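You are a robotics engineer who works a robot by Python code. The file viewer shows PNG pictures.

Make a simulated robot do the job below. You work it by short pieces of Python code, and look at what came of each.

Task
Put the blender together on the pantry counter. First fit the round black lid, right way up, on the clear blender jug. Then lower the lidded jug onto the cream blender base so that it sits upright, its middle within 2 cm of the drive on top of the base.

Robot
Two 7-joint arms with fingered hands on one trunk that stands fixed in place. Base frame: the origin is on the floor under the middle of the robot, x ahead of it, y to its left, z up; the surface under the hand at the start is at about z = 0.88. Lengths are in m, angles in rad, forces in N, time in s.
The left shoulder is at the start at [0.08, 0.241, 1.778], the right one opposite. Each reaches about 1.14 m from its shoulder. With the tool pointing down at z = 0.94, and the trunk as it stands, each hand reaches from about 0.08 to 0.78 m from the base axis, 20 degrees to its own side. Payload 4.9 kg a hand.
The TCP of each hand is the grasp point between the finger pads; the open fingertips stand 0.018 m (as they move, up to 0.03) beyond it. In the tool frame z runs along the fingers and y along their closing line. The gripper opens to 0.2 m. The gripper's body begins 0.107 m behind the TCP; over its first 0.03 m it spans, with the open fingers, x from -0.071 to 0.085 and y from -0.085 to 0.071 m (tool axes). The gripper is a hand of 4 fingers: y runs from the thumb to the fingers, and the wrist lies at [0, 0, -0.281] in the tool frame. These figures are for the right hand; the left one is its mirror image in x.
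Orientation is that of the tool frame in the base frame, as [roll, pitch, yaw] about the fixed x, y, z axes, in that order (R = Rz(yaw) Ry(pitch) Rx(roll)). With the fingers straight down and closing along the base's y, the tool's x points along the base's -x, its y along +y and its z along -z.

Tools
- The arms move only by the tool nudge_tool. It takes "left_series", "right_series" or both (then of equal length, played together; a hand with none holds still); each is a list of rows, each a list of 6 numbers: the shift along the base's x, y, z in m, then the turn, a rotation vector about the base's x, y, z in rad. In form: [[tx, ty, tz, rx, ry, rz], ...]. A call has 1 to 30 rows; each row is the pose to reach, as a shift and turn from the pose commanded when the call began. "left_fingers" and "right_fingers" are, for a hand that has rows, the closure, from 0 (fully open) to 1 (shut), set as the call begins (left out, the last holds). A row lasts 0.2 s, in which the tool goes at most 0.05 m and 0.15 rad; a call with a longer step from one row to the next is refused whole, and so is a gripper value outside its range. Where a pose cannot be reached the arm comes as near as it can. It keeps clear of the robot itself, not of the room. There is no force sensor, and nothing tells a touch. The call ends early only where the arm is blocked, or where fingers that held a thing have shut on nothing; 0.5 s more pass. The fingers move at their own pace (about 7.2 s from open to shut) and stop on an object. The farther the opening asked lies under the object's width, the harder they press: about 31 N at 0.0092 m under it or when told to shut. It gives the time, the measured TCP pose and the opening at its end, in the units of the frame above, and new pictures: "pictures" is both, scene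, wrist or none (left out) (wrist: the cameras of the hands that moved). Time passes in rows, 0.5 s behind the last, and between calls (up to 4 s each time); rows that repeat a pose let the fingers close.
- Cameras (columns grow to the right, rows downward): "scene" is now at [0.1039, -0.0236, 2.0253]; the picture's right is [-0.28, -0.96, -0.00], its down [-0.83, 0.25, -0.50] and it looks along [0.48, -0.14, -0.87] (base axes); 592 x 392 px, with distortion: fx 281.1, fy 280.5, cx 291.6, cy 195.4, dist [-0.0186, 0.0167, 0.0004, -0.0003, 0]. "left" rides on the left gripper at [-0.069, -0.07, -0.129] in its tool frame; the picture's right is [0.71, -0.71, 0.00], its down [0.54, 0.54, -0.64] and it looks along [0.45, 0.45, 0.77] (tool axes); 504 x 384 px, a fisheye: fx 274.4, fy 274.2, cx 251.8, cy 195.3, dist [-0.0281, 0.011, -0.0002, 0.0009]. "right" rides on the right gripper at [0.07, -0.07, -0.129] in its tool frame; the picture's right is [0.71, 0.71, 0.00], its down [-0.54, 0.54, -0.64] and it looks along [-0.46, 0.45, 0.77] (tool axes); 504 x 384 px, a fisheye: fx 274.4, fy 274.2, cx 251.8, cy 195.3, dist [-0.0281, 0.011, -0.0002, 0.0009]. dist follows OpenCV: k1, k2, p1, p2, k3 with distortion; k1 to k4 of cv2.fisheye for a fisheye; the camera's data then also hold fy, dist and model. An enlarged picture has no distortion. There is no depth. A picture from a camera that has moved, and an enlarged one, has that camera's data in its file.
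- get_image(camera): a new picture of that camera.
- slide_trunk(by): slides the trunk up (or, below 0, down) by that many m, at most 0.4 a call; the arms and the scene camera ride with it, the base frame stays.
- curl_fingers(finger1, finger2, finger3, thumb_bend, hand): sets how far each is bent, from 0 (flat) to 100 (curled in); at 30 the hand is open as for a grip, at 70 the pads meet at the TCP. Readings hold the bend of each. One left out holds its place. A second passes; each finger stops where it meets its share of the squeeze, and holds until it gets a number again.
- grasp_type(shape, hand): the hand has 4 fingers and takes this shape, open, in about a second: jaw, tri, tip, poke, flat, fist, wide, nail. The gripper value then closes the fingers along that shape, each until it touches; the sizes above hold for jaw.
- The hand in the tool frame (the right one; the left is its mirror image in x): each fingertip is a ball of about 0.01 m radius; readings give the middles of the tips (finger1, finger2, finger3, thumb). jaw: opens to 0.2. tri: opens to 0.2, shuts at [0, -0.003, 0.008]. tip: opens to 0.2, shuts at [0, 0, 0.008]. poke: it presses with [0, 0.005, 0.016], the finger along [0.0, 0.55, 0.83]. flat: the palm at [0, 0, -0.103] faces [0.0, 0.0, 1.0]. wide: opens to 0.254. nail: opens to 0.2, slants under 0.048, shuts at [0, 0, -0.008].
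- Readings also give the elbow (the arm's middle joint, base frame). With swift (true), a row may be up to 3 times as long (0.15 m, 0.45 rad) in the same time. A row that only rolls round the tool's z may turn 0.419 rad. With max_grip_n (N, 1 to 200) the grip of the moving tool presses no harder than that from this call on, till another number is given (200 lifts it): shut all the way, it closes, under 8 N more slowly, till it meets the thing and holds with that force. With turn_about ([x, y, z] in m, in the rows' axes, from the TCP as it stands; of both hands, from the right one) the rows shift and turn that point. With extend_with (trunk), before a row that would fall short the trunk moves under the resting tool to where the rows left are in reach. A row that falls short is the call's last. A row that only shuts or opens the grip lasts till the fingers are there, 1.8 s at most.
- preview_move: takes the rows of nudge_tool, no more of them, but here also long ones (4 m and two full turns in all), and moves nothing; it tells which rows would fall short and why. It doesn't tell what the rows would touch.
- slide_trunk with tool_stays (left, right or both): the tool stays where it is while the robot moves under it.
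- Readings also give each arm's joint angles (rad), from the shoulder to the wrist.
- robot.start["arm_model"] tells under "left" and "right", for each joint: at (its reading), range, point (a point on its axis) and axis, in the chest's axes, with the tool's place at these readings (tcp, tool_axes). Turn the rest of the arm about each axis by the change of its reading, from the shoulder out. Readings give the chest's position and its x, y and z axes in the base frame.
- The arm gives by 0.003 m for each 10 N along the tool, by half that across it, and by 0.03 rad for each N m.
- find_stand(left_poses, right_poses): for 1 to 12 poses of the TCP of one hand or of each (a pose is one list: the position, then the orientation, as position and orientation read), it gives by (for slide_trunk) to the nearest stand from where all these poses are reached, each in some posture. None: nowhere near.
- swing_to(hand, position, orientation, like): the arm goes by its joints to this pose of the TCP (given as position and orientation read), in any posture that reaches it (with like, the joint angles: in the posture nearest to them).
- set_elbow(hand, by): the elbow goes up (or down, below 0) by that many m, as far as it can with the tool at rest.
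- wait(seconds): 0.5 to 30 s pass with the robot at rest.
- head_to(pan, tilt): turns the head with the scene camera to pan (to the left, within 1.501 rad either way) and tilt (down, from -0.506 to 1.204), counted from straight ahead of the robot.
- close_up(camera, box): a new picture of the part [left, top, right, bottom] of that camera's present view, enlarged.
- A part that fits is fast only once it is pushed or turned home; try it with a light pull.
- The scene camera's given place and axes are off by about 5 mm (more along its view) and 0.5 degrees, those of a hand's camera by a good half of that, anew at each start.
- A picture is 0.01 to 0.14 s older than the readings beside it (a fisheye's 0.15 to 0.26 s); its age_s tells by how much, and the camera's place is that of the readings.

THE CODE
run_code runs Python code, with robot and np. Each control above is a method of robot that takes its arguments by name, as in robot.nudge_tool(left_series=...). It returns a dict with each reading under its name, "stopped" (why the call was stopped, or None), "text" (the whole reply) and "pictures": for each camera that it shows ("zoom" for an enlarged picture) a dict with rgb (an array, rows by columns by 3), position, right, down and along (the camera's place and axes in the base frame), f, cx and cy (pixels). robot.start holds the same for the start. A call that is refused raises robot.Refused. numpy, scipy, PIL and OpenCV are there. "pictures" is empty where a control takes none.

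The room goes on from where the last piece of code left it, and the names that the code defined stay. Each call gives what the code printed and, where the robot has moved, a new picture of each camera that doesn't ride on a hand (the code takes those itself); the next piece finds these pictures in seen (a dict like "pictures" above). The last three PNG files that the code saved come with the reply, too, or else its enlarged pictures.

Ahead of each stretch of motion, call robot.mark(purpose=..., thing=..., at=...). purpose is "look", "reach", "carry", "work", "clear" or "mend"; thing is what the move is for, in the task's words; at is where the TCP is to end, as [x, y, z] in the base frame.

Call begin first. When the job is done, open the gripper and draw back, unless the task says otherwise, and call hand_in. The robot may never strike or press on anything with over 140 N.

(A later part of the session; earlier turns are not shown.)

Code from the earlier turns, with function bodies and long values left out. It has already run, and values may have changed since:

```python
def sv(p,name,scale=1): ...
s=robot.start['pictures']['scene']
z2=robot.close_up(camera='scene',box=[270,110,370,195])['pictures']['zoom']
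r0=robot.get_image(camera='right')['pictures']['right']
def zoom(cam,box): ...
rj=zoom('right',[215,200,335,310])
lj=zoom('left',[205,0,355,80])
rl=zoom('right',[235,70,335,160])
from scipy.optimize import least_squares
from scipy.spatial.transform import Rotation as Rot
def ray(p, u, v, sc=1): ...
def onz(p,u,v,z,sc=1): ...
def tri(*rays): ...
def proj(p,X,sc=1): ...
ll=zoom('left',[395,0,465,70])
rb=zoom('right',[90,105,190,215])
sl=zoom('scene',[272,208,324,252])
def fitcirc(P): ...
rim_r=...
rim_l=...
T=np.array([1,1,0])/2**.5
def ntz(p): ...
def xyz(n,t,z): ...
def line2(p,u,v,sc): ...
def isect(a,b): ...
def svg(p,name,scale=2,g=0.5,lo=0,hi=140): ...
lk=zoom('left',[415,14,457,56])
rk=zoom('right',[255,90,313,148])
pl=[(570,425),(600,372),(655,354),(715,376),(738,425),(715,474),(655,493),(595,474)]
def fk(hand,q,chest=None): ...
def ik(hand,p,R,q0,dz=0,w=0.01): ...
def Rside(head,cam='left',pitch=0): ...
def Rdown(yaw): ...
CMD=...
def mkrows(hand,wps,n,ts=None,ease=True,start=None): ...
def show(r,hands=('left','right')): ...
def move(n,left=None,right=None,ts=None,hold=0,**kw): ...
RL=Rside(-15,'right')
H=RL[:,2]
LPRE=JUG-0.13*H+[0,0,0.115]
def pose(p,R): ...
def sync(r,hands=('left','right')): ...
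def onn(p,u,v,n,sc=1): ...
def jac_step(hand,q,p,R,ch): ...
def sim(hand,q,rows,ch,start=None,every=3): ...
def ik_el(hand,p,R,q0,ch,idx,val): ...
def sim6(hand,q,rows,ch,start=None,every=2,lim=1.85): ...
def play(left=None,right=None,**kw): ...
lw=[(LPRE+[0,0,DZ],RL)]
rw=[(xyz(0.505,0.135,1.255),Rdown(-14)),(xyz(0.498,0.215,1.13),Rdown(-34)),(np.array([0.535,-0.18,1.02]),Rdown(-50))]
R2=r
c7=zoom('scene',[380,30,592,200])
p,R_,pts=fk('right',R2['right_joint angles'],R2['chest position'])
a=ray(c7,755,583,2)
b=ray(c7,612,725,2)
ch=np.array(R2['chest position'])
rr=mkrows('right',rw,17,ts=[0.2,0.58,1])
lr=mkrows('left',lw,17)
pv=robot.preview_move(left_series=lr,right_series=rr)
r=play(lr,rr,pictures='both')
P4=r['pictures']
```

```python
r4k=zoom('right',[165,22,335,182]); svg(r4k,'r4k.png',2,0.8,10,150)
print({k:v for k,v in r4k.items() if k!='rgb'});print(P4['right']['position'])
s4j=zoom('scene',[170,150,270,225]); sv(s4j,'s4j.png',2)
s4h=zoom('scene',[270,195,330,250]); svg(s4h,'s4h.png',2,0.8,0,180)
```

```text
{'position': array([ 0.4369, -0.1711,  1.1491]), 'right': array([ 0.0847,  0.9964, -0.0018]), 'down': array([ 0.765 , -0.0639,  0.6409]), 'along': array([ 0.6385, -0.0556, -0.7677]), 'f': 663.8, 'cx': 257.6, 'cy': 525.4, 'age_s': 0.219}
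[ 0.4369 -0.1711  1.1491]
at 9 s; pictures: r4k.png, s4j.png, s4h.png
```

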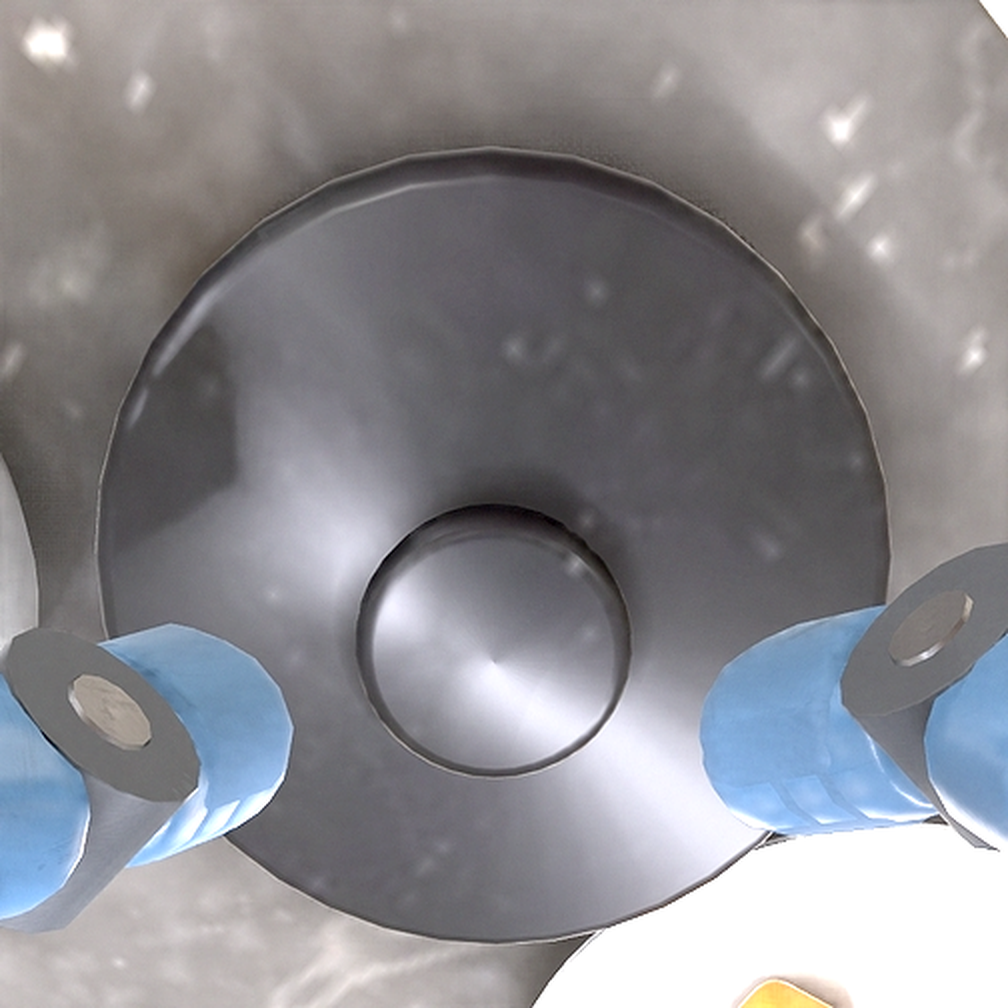

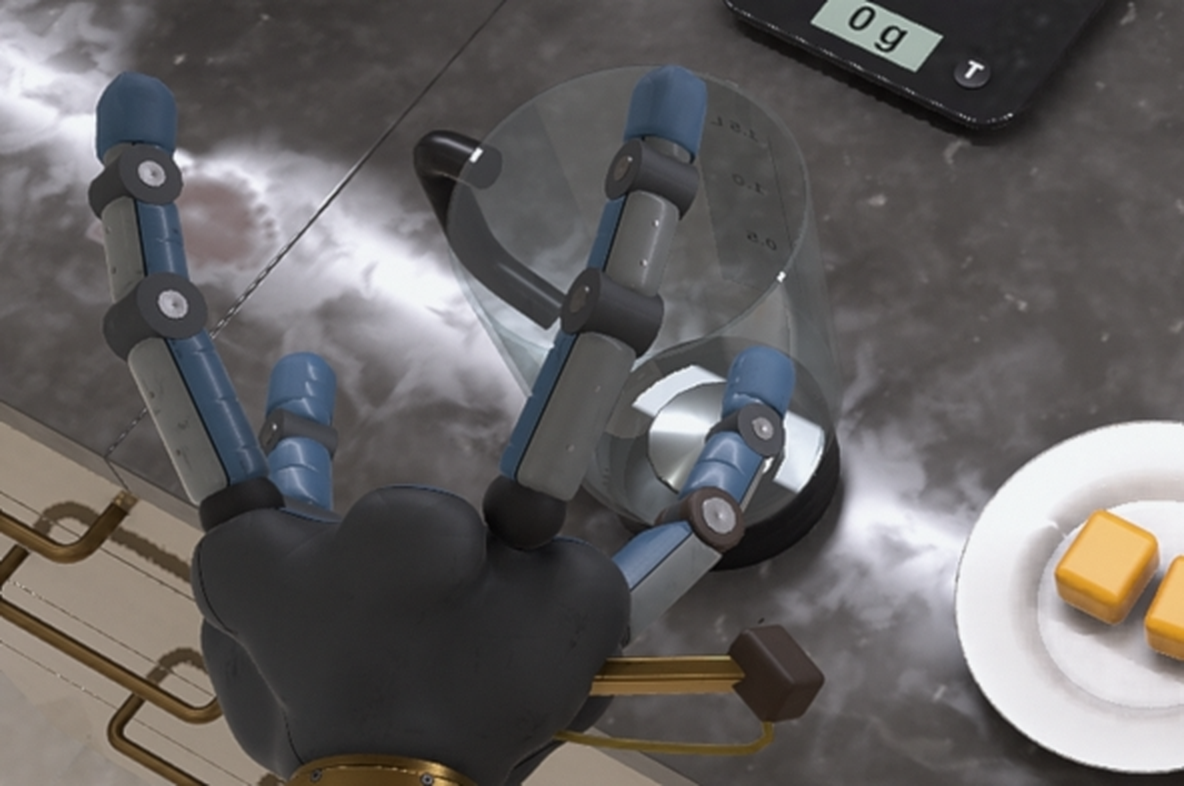

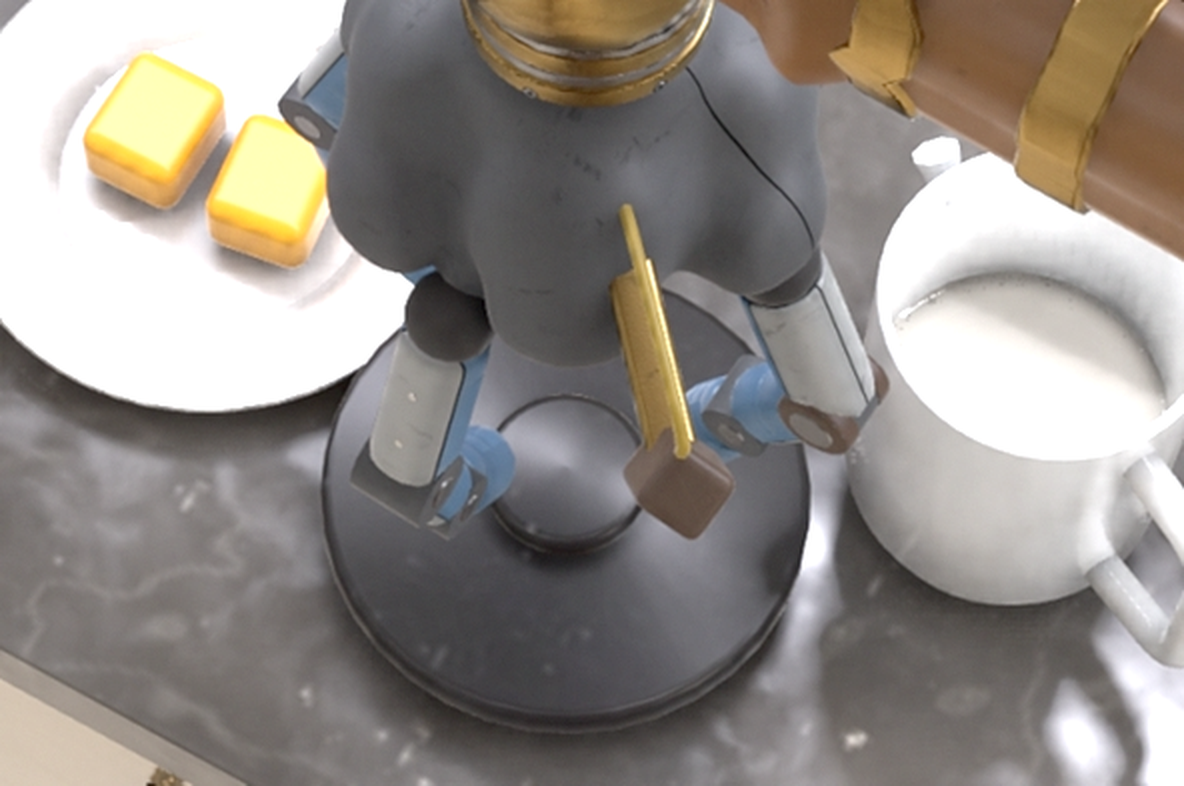

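```python
OBS=[]  # (name, cam, shot, pic, u, v, sc)
def add(cam,shot,pic,sc,**pts):
    for k,(u,v) in pts.items(): OBS.append((k,cam,shot,pic,u,v,sc))
add('right','r0',rk,2,k1=(636,545),k2=(582,608),l1=(757,329),l2=(852,357),l3=(660,510),l4=(358,281))
add('right','r0',rl,2,c1=(583,30),c2=(849,513),c3=(789,686),c4=(822,550),c5=(895,36))
add('right','r0',rj,2,blade=(456,285)); add('right','r0',rb,2,drive=(444,727))
add('left','l0',lk,2,k1=(373,749),k2=(347,700),l1=(414,853),l2=(346,939),l3=(326,777),l4=(654,456))
add('left','l0',ll,2,c1=(662,691),c5=(531,912)); add('left','l0',lj,2,blade=(511,275))
add('right','r4',r4k,2,apex=(495,662),k1=(573,565),k2=(588,635),l1=(513,348),l2=(596,290),l3=(589,519),l4=(274,595),c1=(45,42),c2=(840,127),c3=(975,352),c4=(852,197))
add('scene','s0',sl,2,apex=(594,357),k1=(551,433),l2=(571,610),l3=(542,467),l4=(764,373),c1=(955,697),c3=(268,643),c4=(395,717))
add('scene','s0',z2,1.5,drive=(436,279))
CIRC=[('rim','right','r0',rj,rim_r,2),('rim','left','l0',lj,rim_l,2),('rim','scene','s4',s4j,[(447,220),(474,153),(530,97),(590,70),(650,66),(730,88),(785,135),(808,200),(783,277),(730,325),(660,355),(500,322),(460,275)],2)]
def camM(p): return np.stack([p['right'],p['down'],p['along']],1)
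CAL={}
def bundle(verbose=True):
    names=sorted({o[0] for o in OBS});shots=sorted({o[2] for o in OBS}|{c[2] for c in CIRC});cams=['left','right','scene'];cn=sorted({c[0] for c in CIRC})
    rs=[ray(o[3],o[4],o[5],o[6]) for o in OBS];cr=[np.array([ray(c[3],*q,c[5])[1] for q in c[4]]) for c in CIRC]
    X0=[tri(*[r_ for r_,o in zip(rs,OBS) if o[0]==n])[0] for n in names]
    x0=np.r_[np.zeros(18+6*len(shots)),np.ravel(X0),np.ravel([[.79,.063,1.086,.069]]*len(cn))]
    a=18+6*len(shots);b=a+3*len(names)
    def cor(x,cam,shot,p):
        c=x[6*cams.index(cam):][:6];s_=x[18+6*shots.index(shot):][:6];M=camM(p)
        return np.array(p['position'])+M@c[:3]+s_[:3],Rot.from_rotvec(M@c[3:]+s_[3:]).as_matrix()
    def f(x):
        e=[x[:18]/np.array([.002]*3+[.0035]*3+[.002]*3+[.0035]*3+[.004,.004,.007]+[.007]*3),x[18:a]/np.tile([.001]*3+[.0015]*3,len(shots))]
        for (o_,d),o in zip(rs,OBS):
            c,Rm=cor(x,o[1],o[2],o[3]);X=x[a+3*names.index(o[0]):][:3];v=X-c;e.append(np.cross(v/np.linalg.norm(v),Rm@d)/0.001)
        for D,c_ in zip(cr,CIRC):
            c,Rm=cor(x,c_[1],c_[2],c_[3]);C=x[b+4*cn.index(c_[0]):][:4];D=D@Rm.T;P=c+D*((C[2]-c[2])/D[:,2])[:,None]
            e.append((np.linalg.norm(P[:,:2]-C[:2],axis=1)-C[3])/0.001)
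        return np.concatenate(e)
    r=least_squares(f,x0,loss='soft_l1',f_scale=2,x_scale=0.001);x=r.x;sd=np.sqrt(np.diag(np.linalg.inv(r.jac.T@r.jac)))
    for i,c in enumerate(cams): CAL[c]=x[6*i:6*i+6];print(c,CAL[c])
    for i,c in enumerate(shots): print(c,x[18+6*i:][:6])
    out={}
    for i,n in enumerate(names): out[n]=x[a+3*i:][:3];print(n,out[n],sd[a+3*i:][:3])
    for i,n in enumerate(cn): out[n]=x[b+4*i:][:4];print(n,out[n],sd[b+4*i:][:4])
    print('cost',r.cost,len(r.fun));return out
def fix(p,cam):
    q=dict(p);M=camM(p);c=CAL[cam];Rm=Rot.from_rotvec(M@c[3:]).as_matrix();q['position']=np.array(p['position'])+M@c[:3]
    for k in('right','down','along'):q[k]=Rm@p[k]
    return q
B=bundle()
```

```text
left [ 0.0011 -0.0007 -0.0006  0.0038  0.0035 -0.0004]
right [ 0.0019 -0.0002 -0.0004 -0.0011  0.0012  0.0032]
scene [-0.0009  0.0015 -0.0005 -0.0086  0.0016 -0.0071]
l0 [-0.     -0.0003 -0.     -0.0007 -0.0002  0.0004]
r0 [-0.0001 -0.0003  0.0001  0.0001  0.0001 -0.0004]
r4 [ 0.0002  0.0005 -0.      0.0003 -0.0002  0.0001]
s0 [ 0.0001 -0.     -0.     -0.     -0.0001  0.    ]
s4 [-0.0001  0.0001 -0.     -0.0001  0.0005  0.0002]
apex [ 0.5329 -0.1802  0.9277] [0.0059 0.0017 0.0134]
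blade [0.7905 0.0594 0.9196] [0.0018 0.0018 0.0029]
c1 [ 0.4429 -0.2437  0.8846] [0.0017 0.0016 0.0028]
c2 [ 0.4649 -0.1174  0.8857] [0.0017 0.0018 0.004 ]
c3 [ 0.501  -0.0904  0.8843] [0.0017 0.0018 0.0036]
c4 [ 0.4747 -0.1148  0.8862] [0.0016 0.0017 0.0035]
c5 [ 0.398  -0.1964  0.8843] [0.0018 0.0017 0.003 ]
drive [ 0.8202 -0.3605  1.0373] [0.0048 0.0017 0.0054]
k1 [ 0.519  -0.1655  0.923 ] [0.0015 0.0015 0.0026]
k2 [ 0.5312 -0.1637  0.9237] [0.0015 0.0015 0.0026]
l1 [ 0.4876 -0.1731  0.9102] [0.0016 0.0016 0.0027]
l2 [ 0.4805 -0.1592  0.9095] [0.0016 0.0016 0.0027]
l3 [ 0.5149 -0.1623  0.9128] [0.0016 0.0015 0.0027]
l4 [ 0.5242 -0.22    0.9104] [0.0016 0.0016 0.0026]
rim [0.7904 0.0599 1.0908 0.0687] [0.0016 0.0017 0.0022 0.0003]
cost 20.304557157367334 220
at 9 s; pictures: none, as the robot has not moved
```

```python
robot.mark(purpose='reach',thing='clear blender jug',at=[float(x) for x in LPRE])
r=robot.slide_trunk(by=-0.25,tool_stays='right');show(r);R5=r
r5k=zoom('right',[165,22,335,182]); svg(r5k,'r5k.png',2,0.8,10,150)
l5=robot.get_image(camera='left')['pictures']['left'];sv(l5,'l.png',2.5)
s5=robot.get_image(camera='scene')['pictures']['scene'];sv(s5,'s.png',2.5)
```

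```text
t 13.2 stopped None
left position [0.6647, 0.1006, 0.9934]
left orientation [1.57, 0.786, 1.307]
left grip_width 0.1999
left bend [30.0, 30.0, 30.0, 30.0]
left fingertips [[-0.1106, 0.0, 0.0087], [0.0011, 0.1103, 0.0087], [0.1094, 0.0005, 0.0076], [-0.0004, -0.1097, 0.0076]]
left joint angles [-1.808, 0.641, 2.368, 1.73, 1.407, -0.834, -1.196]
left elbow [0.0501, -0.0023, 1.1558]
right position [0.5336, -0.1781, 1.0209]
right orientation [-3.141, -0.001, 2.27]
right grip_width 0.0717
right bend [56.0, 56.0, 56.0, 56.0]
right fingertips [[0.0456, -0.0007, 0.0082], [-0.0003, 0.0463, 0.0077], [-0.0459, -0.0003, 0.0075], [0.0013, -0.0465, 0.0081]]
right joint angles [1.044, 0.62, -1.546, 2.077, 0.688, -1.988, 0.12]
right elbow [0.2465, -0.4463, 1.1672]
chest [0.0041, -0.0016, 1.528]
at 13 s; pictures: scene, r5k.png, l.png, s.png
```

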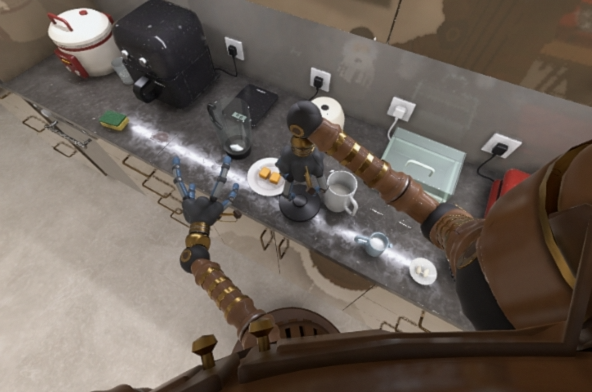

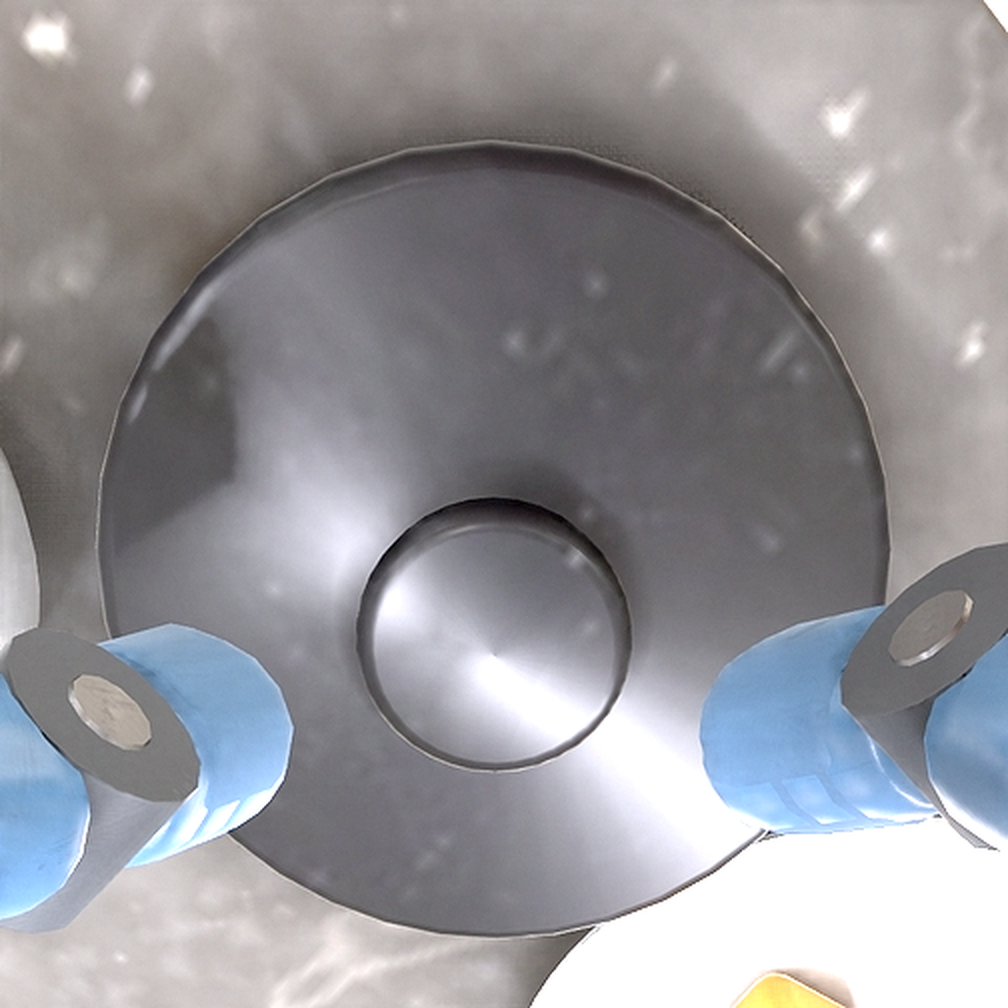

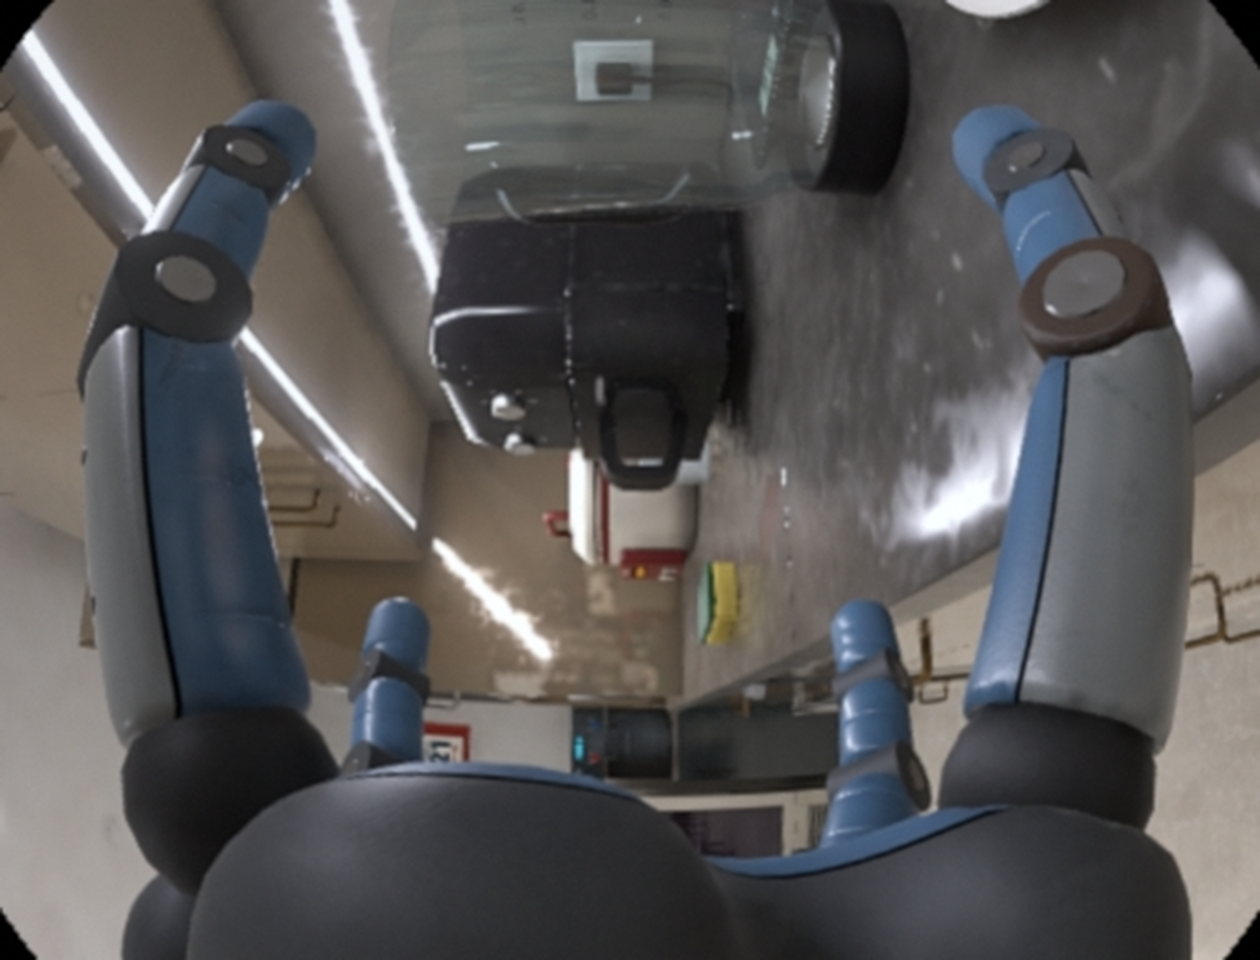

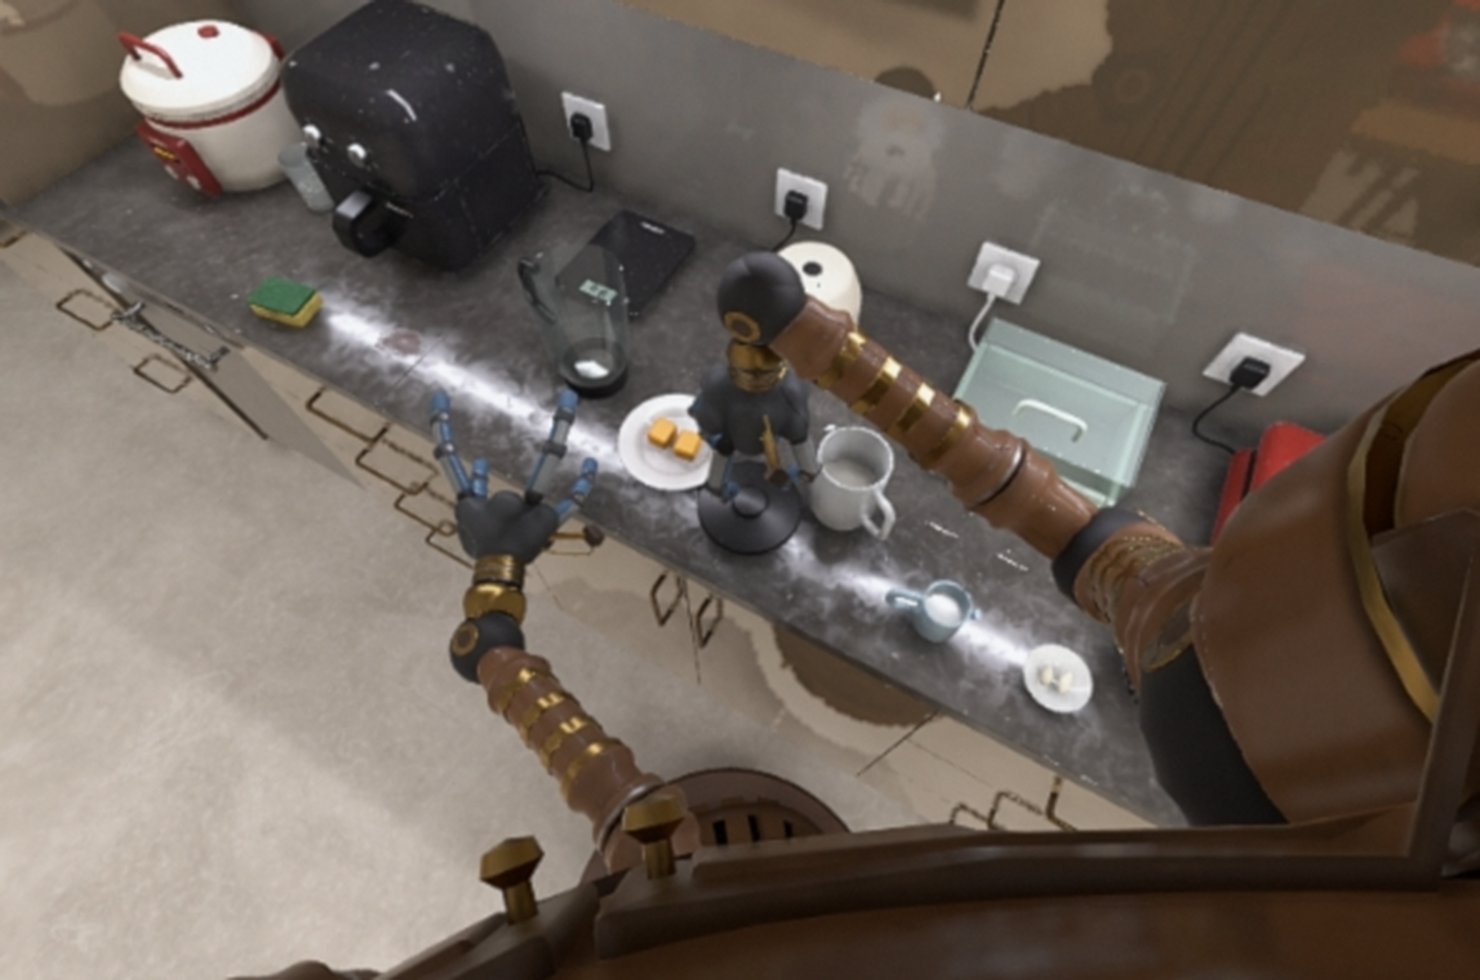

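```python
l5c=zoom('left',[290,0,380,90]); svg(l5c,'l5c.png',2,0.8,0,150)
l5t=zoom('left',[120,0,230,110]); svg(l5t,'l5t.png',2,1,30,160)
s5j=zoom('scene',[185,88,280,165]); svg(s5j,'s5j.png',2,0.8,0,170)
```

```text
at 13 s; pictures: l5c.png, l5t.png, s5j.png
```

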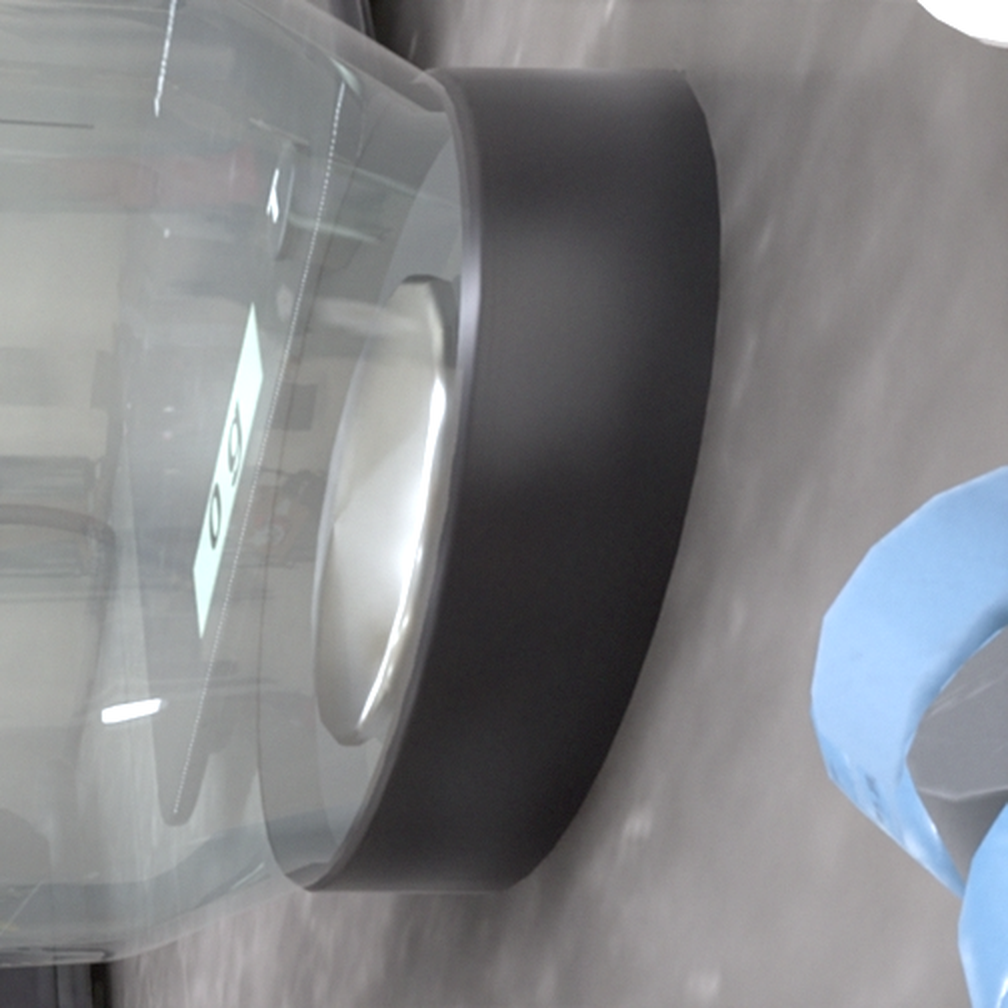

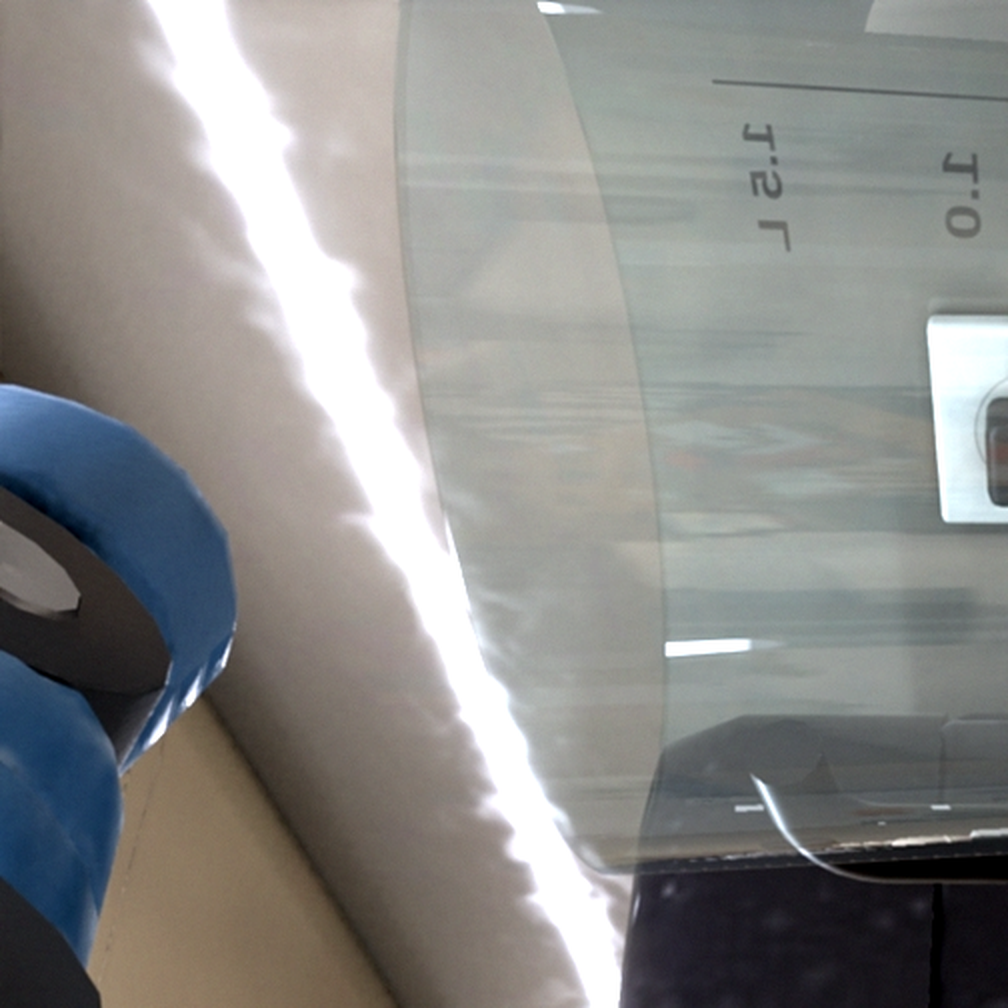

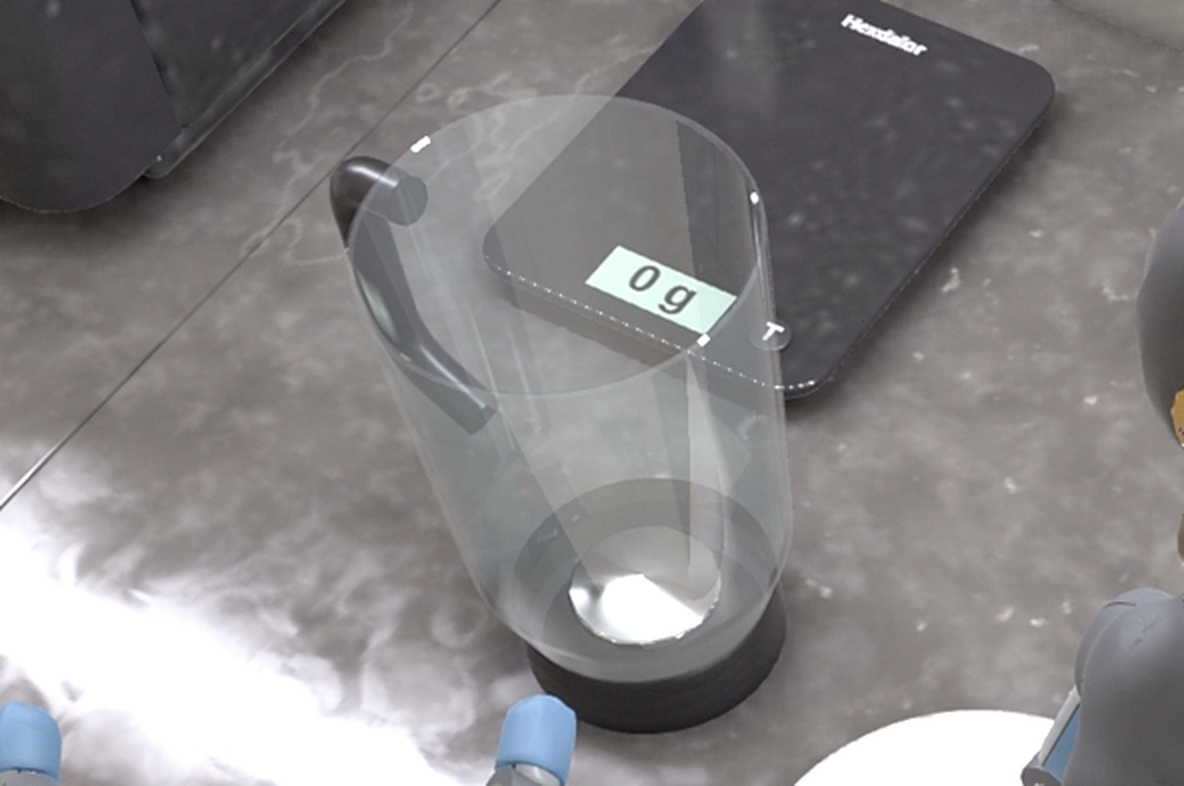

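```python
add('left','l5',l5c,2,blade=(334,522))
add('right','r5',r5k,2,apex=(495,656),k1=(573,558),l1=(513,341),l2=(596,284),l3=(589,512),l4=(273,589),c1=(46,36),c2=(838,120),c3=(973,345),c4=(851,190))
CIRC+= [('rim','left','l5',l5t,[(399,5),(394,130),(403,270),(425,420),(445,520),(470,620),(575,848),(600,871)],2),
 ('rim','scene','s5',s5j,[(346,255),(368,195),(415,142),(490,104),(570,94),(650,106),(720,143),(758,195),(764,240),(745,295),(706,345),(640,378),(540,394),(460,385),(385,345)],2)]
B=bundle()
col=[(688,74),(712,135),(721,240),(714,380),(690,520),(655,635),(610,748),(560,835),(515,884)]
for z in (0.878,0.88,0.882,0.884,0.886): print(z,fitcirc([onz(fix(l5c,'left'),*q,z,2) for q in col]))
print(robot.preview_move(right_series=mkrows('right',[(np.array([0.534,-0.18,0.927]),Rdown(-50))],6))['text'])
```

```text
left [ 0.0075  0.0013  0.0173  0.0052 -0.0027 -0.0006]
right [-0.001  -0.0007  0.0012  0.0045  0.0019  0.0014]
scene [-0.0039  0.0219  0.0159  0.0047  0.0057 -0.0259]
l0 [ 0.     -0.0187  0.0002 -0.0035 -0.0006  0.0011]
l5 [ 0.0019  0.0406  0.0005  0.0008 -0.0024  0.0014]
r0 [-0.0007  0.0016 -0.0009  0.0005  0.0014  0.0001]
r4 [ 0.0001 -0.0009  0.     -0.0004 -0.0001  0.0001]
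r5 [-0.0006 -0.0008  0.0005 -0.0004  0.0004 -0.0001]
s0 [ 0.0004 -0.0002  0.0001 -0.0003 -0.001  -0.0005]
s4 [ 0.0016 -0.0015  0.0002 -0.0075 -0.0029 -0.0029]
s5 [-0.0046  0.0035 -0.0008  0.005   0.0167  0.0771]
apex [ 0.5336 -0.1848  0.9222] [0.0054 0.0017 0.0124]
blade [0.7802 0.0468 0.9268] [0.0017 0.0025 0.0022]
c1 [ 0.4418 -0.2471  0.8872] [0.0017 0.0017 0.0024]
c2 [ 0.463  -0.1231  0.8895] [0.0017 0.0018 0.0035]
c3 [ 0.4984 -0.0965  0.8876] [0.0017 0.0019 0.0032]
c4 [ 0.4727 -0.1204  0.8897] [0.0016 0.0018 0.0031]
c5 [ 0.3972 -0.2005  0.8861] [0.0019 0.0018 0.0026]
drive [ 0.8252 -0.3605  1.0274] [0.0063 0.0018 0.0066]
k1 [ 0.5163 -0.1701  0.9258] [0.0015 0.0016 0.0021]
k2 [ 0.5282 -0.1682  0.9267] [0.0015 0.0016 0.0021]
l1 [ 0.4855 -0.1775  0.9131] [0.0016 0.0016 0.0022]
l2 [ 0.4787 -0.1639  0.9124] [0.0016 0.0016 0.0023]
l3 [ 0.5123 -0.1668  0.9158] [0.0015 0.0016 0.0022]
l4 [ 0.5216 -0.2235  0.9134] [0.0015 0.0016 0.0021]
rim [0.7801 0.048  1.0938 0.0663] [0.0016 0.0025 0.0017 0.0004]
cost 691.7150995628554 294
0.878 (array([ 0.8415, -0.0056]), np.float64(0.0486), 0.00048)
0.88 (array([ 0.8358, -0.0046]), np.float64(0.0477), 0.00047)
0.882 (array([ 0.8301, -0.0036]), np.float64(0.0468), 0.00046)
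0.884 (array([ 0.8244, -0.0026]), np.float64(0.0459), 0.00046)
0.886 (array([ 0.8187, -0.0016]), np.float64(0.0451), 0.00045)
every row is in reach
right fingertips at the last pose, as now bent (base frame): [[0.504, -0.144, 0.92], [0.569, -0.15, 0.92], [0.564, -0.214, 0.92], [0.499, -0.209, 0.92]]
at 13 s; pictures: scene
```

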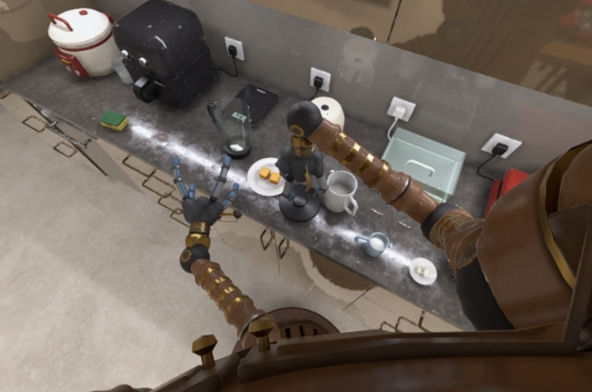

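```python
OBS[:]=[o for o in OBS if not(o[0]=='blade' and o[2]=='l5')]
CIRC[:]=[(('rim2',)+c[1:]) if c[2] in('l5','s5') else c for c in CIRC]
add('left','l5',l5c,2,blade2=(334,522));add('scene','s5',s5j,2,blade2=(643,575))
B=bundle()
for z in (0.878,0.88,0.882,0.884,0.886): print(z,fitcirc([onz(fix(l5c,'left'),*q,z,2) for q in col]))
print('T button',onz(fix(s4j,'scene'),973,71,0.9,2),onz(fix(s5j,'scene'),773,333,0.9,2))
for nm,a,b in (('sponge',(353,386),(282,295)),('cheese',(673,508),(661,430)),('stain',(457,428),(400,342))):
    print(nm,onz(fix(s,'scene'),*a,0.905,2.5),onz(fix(s5,'scene'),*b,0.905,2.5))
print('handle',onz(fix(s4j,'scene'),432,150,1.068,2),onz(fix(s4j,'scene'),483,168,1.068,2),onz(fix(s5j,'scene'),350,178,1.068,2),onz(fix(s5j,'scene'),408,200,1.068,2))
print(R5['text'])
```

```text
left [-0.0005 -0.0036  0.0025  0.0038 -0.0014 -0.0016]
right [ 0.0033 -0.0046  0.0033 -0.0011  0.0009  0.0043]
scene [-0.0028  0.0087  0.0048 -0.0075  0.0014 -0.0119]
l0 [-0.0009 -0.0005  0.0002 -0.0016  0.0011  0.0008]
l5 [ 0.001  -0.0007  0.0012  0.0002 -0.0034 -0.0003]
r0 [ 0.0004 -0.0001 -0.0001  0.0003 -0.0003 -0.0007]
r4 [ 0.0002  0.0005 -0.0007  0.0003 -0.0002  0.0002]
r5 [-0.0005  0.0005 -0.0003  0.0003  0.0003  0.    ]
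s0 [ 0.0003 -0.0001  0.0002 -0.0003 -0.001  -0.0001]
s4 [ 0.0004 -0.0004  0.0005 -0.001  -0.0018 -0.0007]
s5 [-0.001   0.0007 -0.0012  0.0011  0.0116  0.0012]
apex [ 0.5341 -0.1791  0.9169] [0.0057 0.0017 0.0131]
blade [0.7916 0.0613 0.912 ] [0.0017 0.0019 0.0035]
blade2 [ 0.8029 -0.0115  0.9271] [0.0129 0.0027 0.0043]
c1 [ 0.4421 -0.2425  0.8768] [0.0019 0.0016 0.0034]
c2 [ 0.4642 -0.1156  0.8778] [0.0018 0.0017 0.0044]
c3 [ 0.5005 -0.0886  0.8766] [0.0018 0.0018 0.0042]
c4 [ 0.4741 -0.113   0.8785] [0.0018 0.0017 0.0041]
c5 [ 0.3971 -0.1948  0.8762] [0.002  0.0017 0.0036]
drive [ 0.8253 -0.3597  1.0251] [0.0049 0.0017 0.006 ]
k1 [ 0.5186 -0.1641  0.9154] [0.0017 0.0015 0.0033]
k2 [ 0.5308 -0.1622  0.9161] [0.0017 0.0015 0.0032]
l1 [ 0.487  -0.1716  0.9025] [0.0018 0.0016 0.0034]
l2 [ 0.48   -0.1577  0.9018] [0.0018 0.0016 0.0034]
l3 [ 0.5145 -0.1607  0.9051] [0.0017 0.0015 0.0033]
l4 [ 0.5238 -0.2189  0.9028] [0.0017 0.0016 0.0033]
rim [0.7911 0.0616 1.084  0.069 ] [0.0016 0.0018 0.0029 0.0004]
rim2 [ 0.7873 -0.0119  1.1097  0.065 ] [0.0076 0.0027 0.0035 0.0006]
cost 439.44683538421447 297
0.878 (array([ 0.8526, -0.0198]), np.float64(0.0521), 0.00051)
0.88 (array([ 0.8469, -0.0188]), np.float64(0.0512), 0.0005)
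0.882 (array([ 0.8412, -0.0178]), np.float64(0.0503), 0.00049)
0.884 (array([ 0.8355, -0.0168]), np.float64(0.0495), 0.00048)
0.886 (array([ 0.8298, -0.0158]), np.float64(0.0486), 0.00047)
T button [ 0.9583 -0.0905  0.9   ] [ 0.9563 -0.0896  0.9   ]
sponge [1.1254 0.4554 0.905 ] [1.1223 0.4604 0.905 ]
cheese [ 0.6881 -0.0891  0.905 ] [ 0.6857 -0.0861  0.905 ]
stain [0.9677 0.2664 0.905 ] [0.9641 0.2764 0.905 ]
handle [0.8482 0.1349 1.068 ] [0.8341 0.1167 1.068 ] [0.8992 0.0495 1.068 ] [0.8833 0.0318 1.068 ]
t: 13.2
left_position: [0.6647, 0.1006, 0.9934]
left_orientation: [1.57, 0.786, 1.307]
left_grip_width: 0.1999
left_shape: jaw
left_bend: [30.0, 30.0, 30.0, 30.0]
left_fingertips: [[-0.1106, 0.0, 0.0087], [0.0011, 0.1103, 0.0087], [0.1094, 0.0005, 0.0076], [-0.0004, -0.1097, 0.0076]]
left_joint angles: [-1.808, 0.641, 2.368, 1.73, 1.407, -0.834, -1.196]
left_elbow: [0.0501, -0.0023, 1.1558]
right_position: [0.5336, -0.1781, 1.0209]
right_orientation: [-3.141, -0.001, 2.27]
right_grip_width: 0.0717
right_shape: jaw
right_bend: [56.0, 56.0, 56.0, 56.0]
right_fingertips: [[0.0456, -0.0007, 0.0082], [-0.0003, 0.0463, 0.0077], [-0.0459, -0.0003, 0.0075], [0.0013, -0.0465, 0.0081]]
right_joint angles: [1.044, 0.62, -1.546, 2.077, 0.688, -1.988, 0.12]
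right_elbow: [0.2465, -0.4463, 1.1672]
trunk travel left (down, up): [-0.546, 0.294]
chest position: [0.0041, -0.0016, 1.528]
chest axes: [[1.0, 0.0, -0.0027], [0.0, 1.0, 0.0014], [0.0027, -0.0014, 1.0]]
head pan, tilt: [-0.288, 1.047]
at 13 s; pictures: none, as the robot has not moved
```

```python
import inspect
C0={'rim':[.79,.06,1.088,.069],'rim2':[.84,-.023,1.088,.069],'col2':[.84,-.023,.882,.05]}
def bundle(only=None):
    names=sorted({o[0] for o in OBS});shots=sorted({o[2] for o in OBS}|{c[2] for c in CIRC});cams=['left','right','scene'];cn=sorted({c[0] for c in CIRC})
    rs=[ray(o[3],o[4],o[5],o[6]) for o in OBS];cr=[np.array([ray(c[3],*q,c[5])[1] for q in c[4]]) for c in CIRC]
    X0=[tri(*[r_ for r_,o in zip(rs,OBS) if o[0]==n])[0] for n in names]
    x0=np.r_[np.zeros(18+6*len(shots)),np.ravel(X0),np.ravel([C0[c] for c in cn])]
    a=18+6*len(shots);b=a+3*len(names)
    def cor(x,cam,shot,p):
        c=x[6*cams.index(cam):][:6];s_=x[18+6*shots.index(shot):][:6];M=camM(p)
        return np.array(p['position'])+M@c[:3]+s_[:3],Rot.from_rotvec(M@c[3:]+s_[3:]).as_matrix()
    def f(x,dbg=False):
        e=[x[:18]/np.array([.002]*3+[.0035]*3+[.002]*3+[.0035]*3+[.004,.004,.007]+[.007]*3),x[18:a]/np.tile([.001]*3+[.0015]*3,len(shots))]
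        for (o_,d),o in zip(rs,OBS):
            c,Rm=cor(x,o[1],o[2],o[3]);X=x[a+3*names.index(o[0]):][:3];v=X-c;e.append(np.cross(v/np.linalg.norm(v),Rm@d)/0.001)
            if dbg and np.linalg.norm(e[-1])>2: print('res',o[:3],np.linalg.norm(e[-1]))
        for D,c_ in zip(cr,CIRC):
            c,Rm=cor(x,c_[1],c_[2],c_[3]);C=x[b+4*cn.index(c_[0]):][:4];D=D@Rm.T;P=c+D*((C[2]-c[2])/D[:,2])[:,None]
            e.append((np.linalg.norm(P[:,:2]-C[:2],axis=1)-C[3])/0.001)
            if dbg: print('circ',c_[:3],np.std(e[-1]).round(2))
        G=lambda n: x[a+3*names.index(n):][:2] if n in names else x[b+4*cn.index(n):][:2]
        for u,v in (('blade','rim'),('blade2','rim2'),('col2','rim2')): e.append((G(u)-G(v))/0.0005)
        e.append((x[b+4*cn.index('rim')+2:][:2]-x[b+4*cn.index('rim2')+2:][:2])/0.0004)
        return np.concatenate(e)
    r=least_squares(f,x0,x_scale=0.001);r=least_squares(f,r.x,loss='soft_l1',f_scale=2,x_scale=0.001);x=r.x;sd=np.sqrt(np.diag(np.linalg.inv(r.jac.T@r.jac)));f(x,True)
    for i,c in enumerate(cams): CAL[c]=x[6*i:6*i+6];print(c,CAL[c])
    out={}
    for i,n in enumerate(names): out[n]=x[a+3*i:][:3];print(n,out[n],sd[a+3*i:][:3])
    for i,n in enumerate(cn): out[n]=x[b+4*i:][:4];print(n,out[n],sd[b+4*i:][:4])
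    print('cost',r.cost,len(r.fun));return out
CIRC.append(('col2','left','l5',l5c,col,2))
B=bundle();print(ntz(B['rim2'][:3]))
pl4=[(499,415),(512,375),(545,338),(620,303),(700,310),(745,335),(735,460),(680,488),(590,498),(530,470)]
for z in (0.895,0.9,0.905,0.91): print('plate',z,fitcirc([onz(fix(r0,'right'),*q,z,2.5) for q in pl]),fitcirc([onz(fix(P4['right'],'right'),*q,z,2) for q in pl4]))
```

```text
circ ('rim', 'right', 'r0') 0.74
circ ('rim', 'left', 'l0') 0.46
circ ('rim', 'scene', 's4') 1.13
circ ('rim2', 'left', 'l5') 0.32
circ ('rim2', 'scene', 's5') 0.84
circ ('col2', 'left', 'l5') 0.48
left [-0.001  -0.001  -0.0009  0.0032  0.0029 -0.001 ]
right [ 0.002  -0.002   0.0004 -0.001   0.0011  0.0036]
scene [-0.0017 -0.0001 -0.0026 -0.0107  0.0022 -0.008 ]
apex [ 0.5337 -0.1804  0.9227] [0.0056 0.0015 0.0127]
blade [0.792  0.0609 0.9152] [0.0013 0.0015 0.0019]
blade2 [ 0.8419 -0.0174  0.9138] [0.0025 0.0018 0.0017]
c1 [ 0.4424 -0.244   0.8808] [0.0015 0.0015 0.002 ]
c2 [ 0.4645 -0.1171  0.8817] [0.0015 0.0016 0.0032]
c3 [ 0.5009 -0.0899  0.8801] [0.0015 0.0016 0.0029]
c4 [ 0.4745 -0.1144  0.8821] [0.0015 0.0015 0.0028]
c5 [ 0.3974 -0.1965  0.8806] [0.0017 0.0016 0.0022]
drive [ 0.8222 -0.3613  1.0329] [0.0044 0.0016 0.0048]
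k1 [ 0.5189 -0.1655  0.9193] [0.0014 0.0014 0.0018]
k2 [ 0.5312 -0.1637  0.9201] [0.0014 0.0014 0.0017]
l1 [ 0.4873 -0.1731  0.9065] [0.0014 0.0014 0.0019]
l2 [ 0.4803 -0.1591  0.9058] [0.0014 0.0014 0.0019]
l3 [ 0.5149 -0.1622  0.9091] [0.0014 0.0014 0.0018]
l4 [ 0.5242 -0.2204  0.9068] [0.0014 0.0014 0.0018]
col2 [ 0.8419 -0.0176  0.8803  0.0513] [0.0025 0.0018 0.0019 0.001 ]
rim [0.7919 0.0611 1.0872 0.0691] [0.0012 0.0014 0.0014 0.0002]
rim2 [ 0.8419 -0.0175  1.0872  0.0693] [0.0025 0.0018 0.0014 0.0004]
cost 29.907858302678797 314
[0.6076 0.5829 1.0872]
plate 0.895 (array([ 0.6724, -0.1052]), np.float64(0.0842), 0.00105) (array([ 0.6755, -0.1024]), np.float64(0.0872), 0.00257)
plate 0.9 (array([ 0.6701, -0.1078]), np.float64(0.0835), 0.00104) (array([ 0.6707, -0.1037]), np.float64(0.0855), 0.00252)
plate 0.905 (array([ 0.6678, -0.1105]), np.float64(0.0827), 0.00103) (array([ 0.666, -0.105]), np.float64(0.0837), 0.00247)
plate 0.91 (array([ 0.6655, -0.1131]), np.float64(0.082), 0.00102) (array([ 0.6612, -0.1063]), np.float64(0.082), 0.00242)
at 13 s; pictures: none, as the robot has not moved
```

```python
JUG=np.array([0.842,-0.0175,0.8805])
CMD['left']=(np.array(R5['left_position']),RL)
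CMD['right']=(np.array([0.5336,-0.1785,1.0205]),Rdown(-50))
LPRE=JUG-0.105*H+[0,0,0.16]
lr=mkrows('left',[(LPRE,RL)],9)
rr=mkrows('right',[(np.array([0.5345,-0.1803,0.945]),Rdown(-50)),(np.array([0.5345,-0.1803,0.9255]),Rdown(-50))],9,ts=[0.62,1])
pv=robot.preview_move(left_series=lr,right_series=rr);print(pv['text'])
assert 'every row' in pv['text']
robot.mark(purpose='reach',thing='round black lid',at=[0.5345,-0.1803,0.9255])
r=play(lr,rr,pictures='both');show(r)
P6=r['pictures'];R6=r
r6k=zoom('right',[150,70,350,270]); svg(r6k,'r6k.png',2,0.8,10,170)
sv(P6['scene'],'s.png',2.5);sv(P6['left'],'l.png',2)
```

```text
every row is in reach
left fingertips at the last pose, as now bent (base frame): [[0.729, -0.068, 1.119], [0.769, 0.083, 1.118], [0.769, 0.082, 0.963], [0.729, -0.068, 0.963]]
right fingertips at the last pose, as now bent (base frame): [[0.506, -0.146, 0.918], [0.571, -0.151, 0.918], [0.566, -0.216, 0.918], [0.501, -0.211, 0.918]]
t 15.9 stopped None
left position [0.7417, 0.0113, 1.0397]
left orientation [1.57, 0.786, 1.307]
left grip_width 0.1999
left bend [30.0, 30.0, 30.0, 30.0]
left fingertips [[-0.1106, 0.0, 0.0087], [0.0011, 0.1103, 0.0087], [0.1094, 0.0005, 0.0076], [-0.0004, -0.1097, 0.0076]]
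left joint angles [-1.578, 0.791, 2.122, 1.663, 1.216, -0.782, -1.236]
left elbow [0.1133, -0.061, 1.1975]
right position [0.5352, -0.1808, 0.9269]
right orientation [-3.141, -0.002, 2.27]
right grip_width 0.0717
right bend [56.0, 56.0, 56.0, 56.0]
right fingertips [[0.0456, -0.0007, 0.0082], [-0.0003, 0.0463, 0.0077], [-0.0459, -0.0003, 0.0075], [0.0013, -0.0465, 0.0081]]
right joint angles [1.096, 0.728, -1.796, 1.934, 0.712, -1.696, 0.182]
right elbow [0.2502, -0.4809, 1.1883]
chest [0.0048, -0.0039, 1.5269]
at 16 s; pictures: scene, r6k.png, s.png, l.png
```

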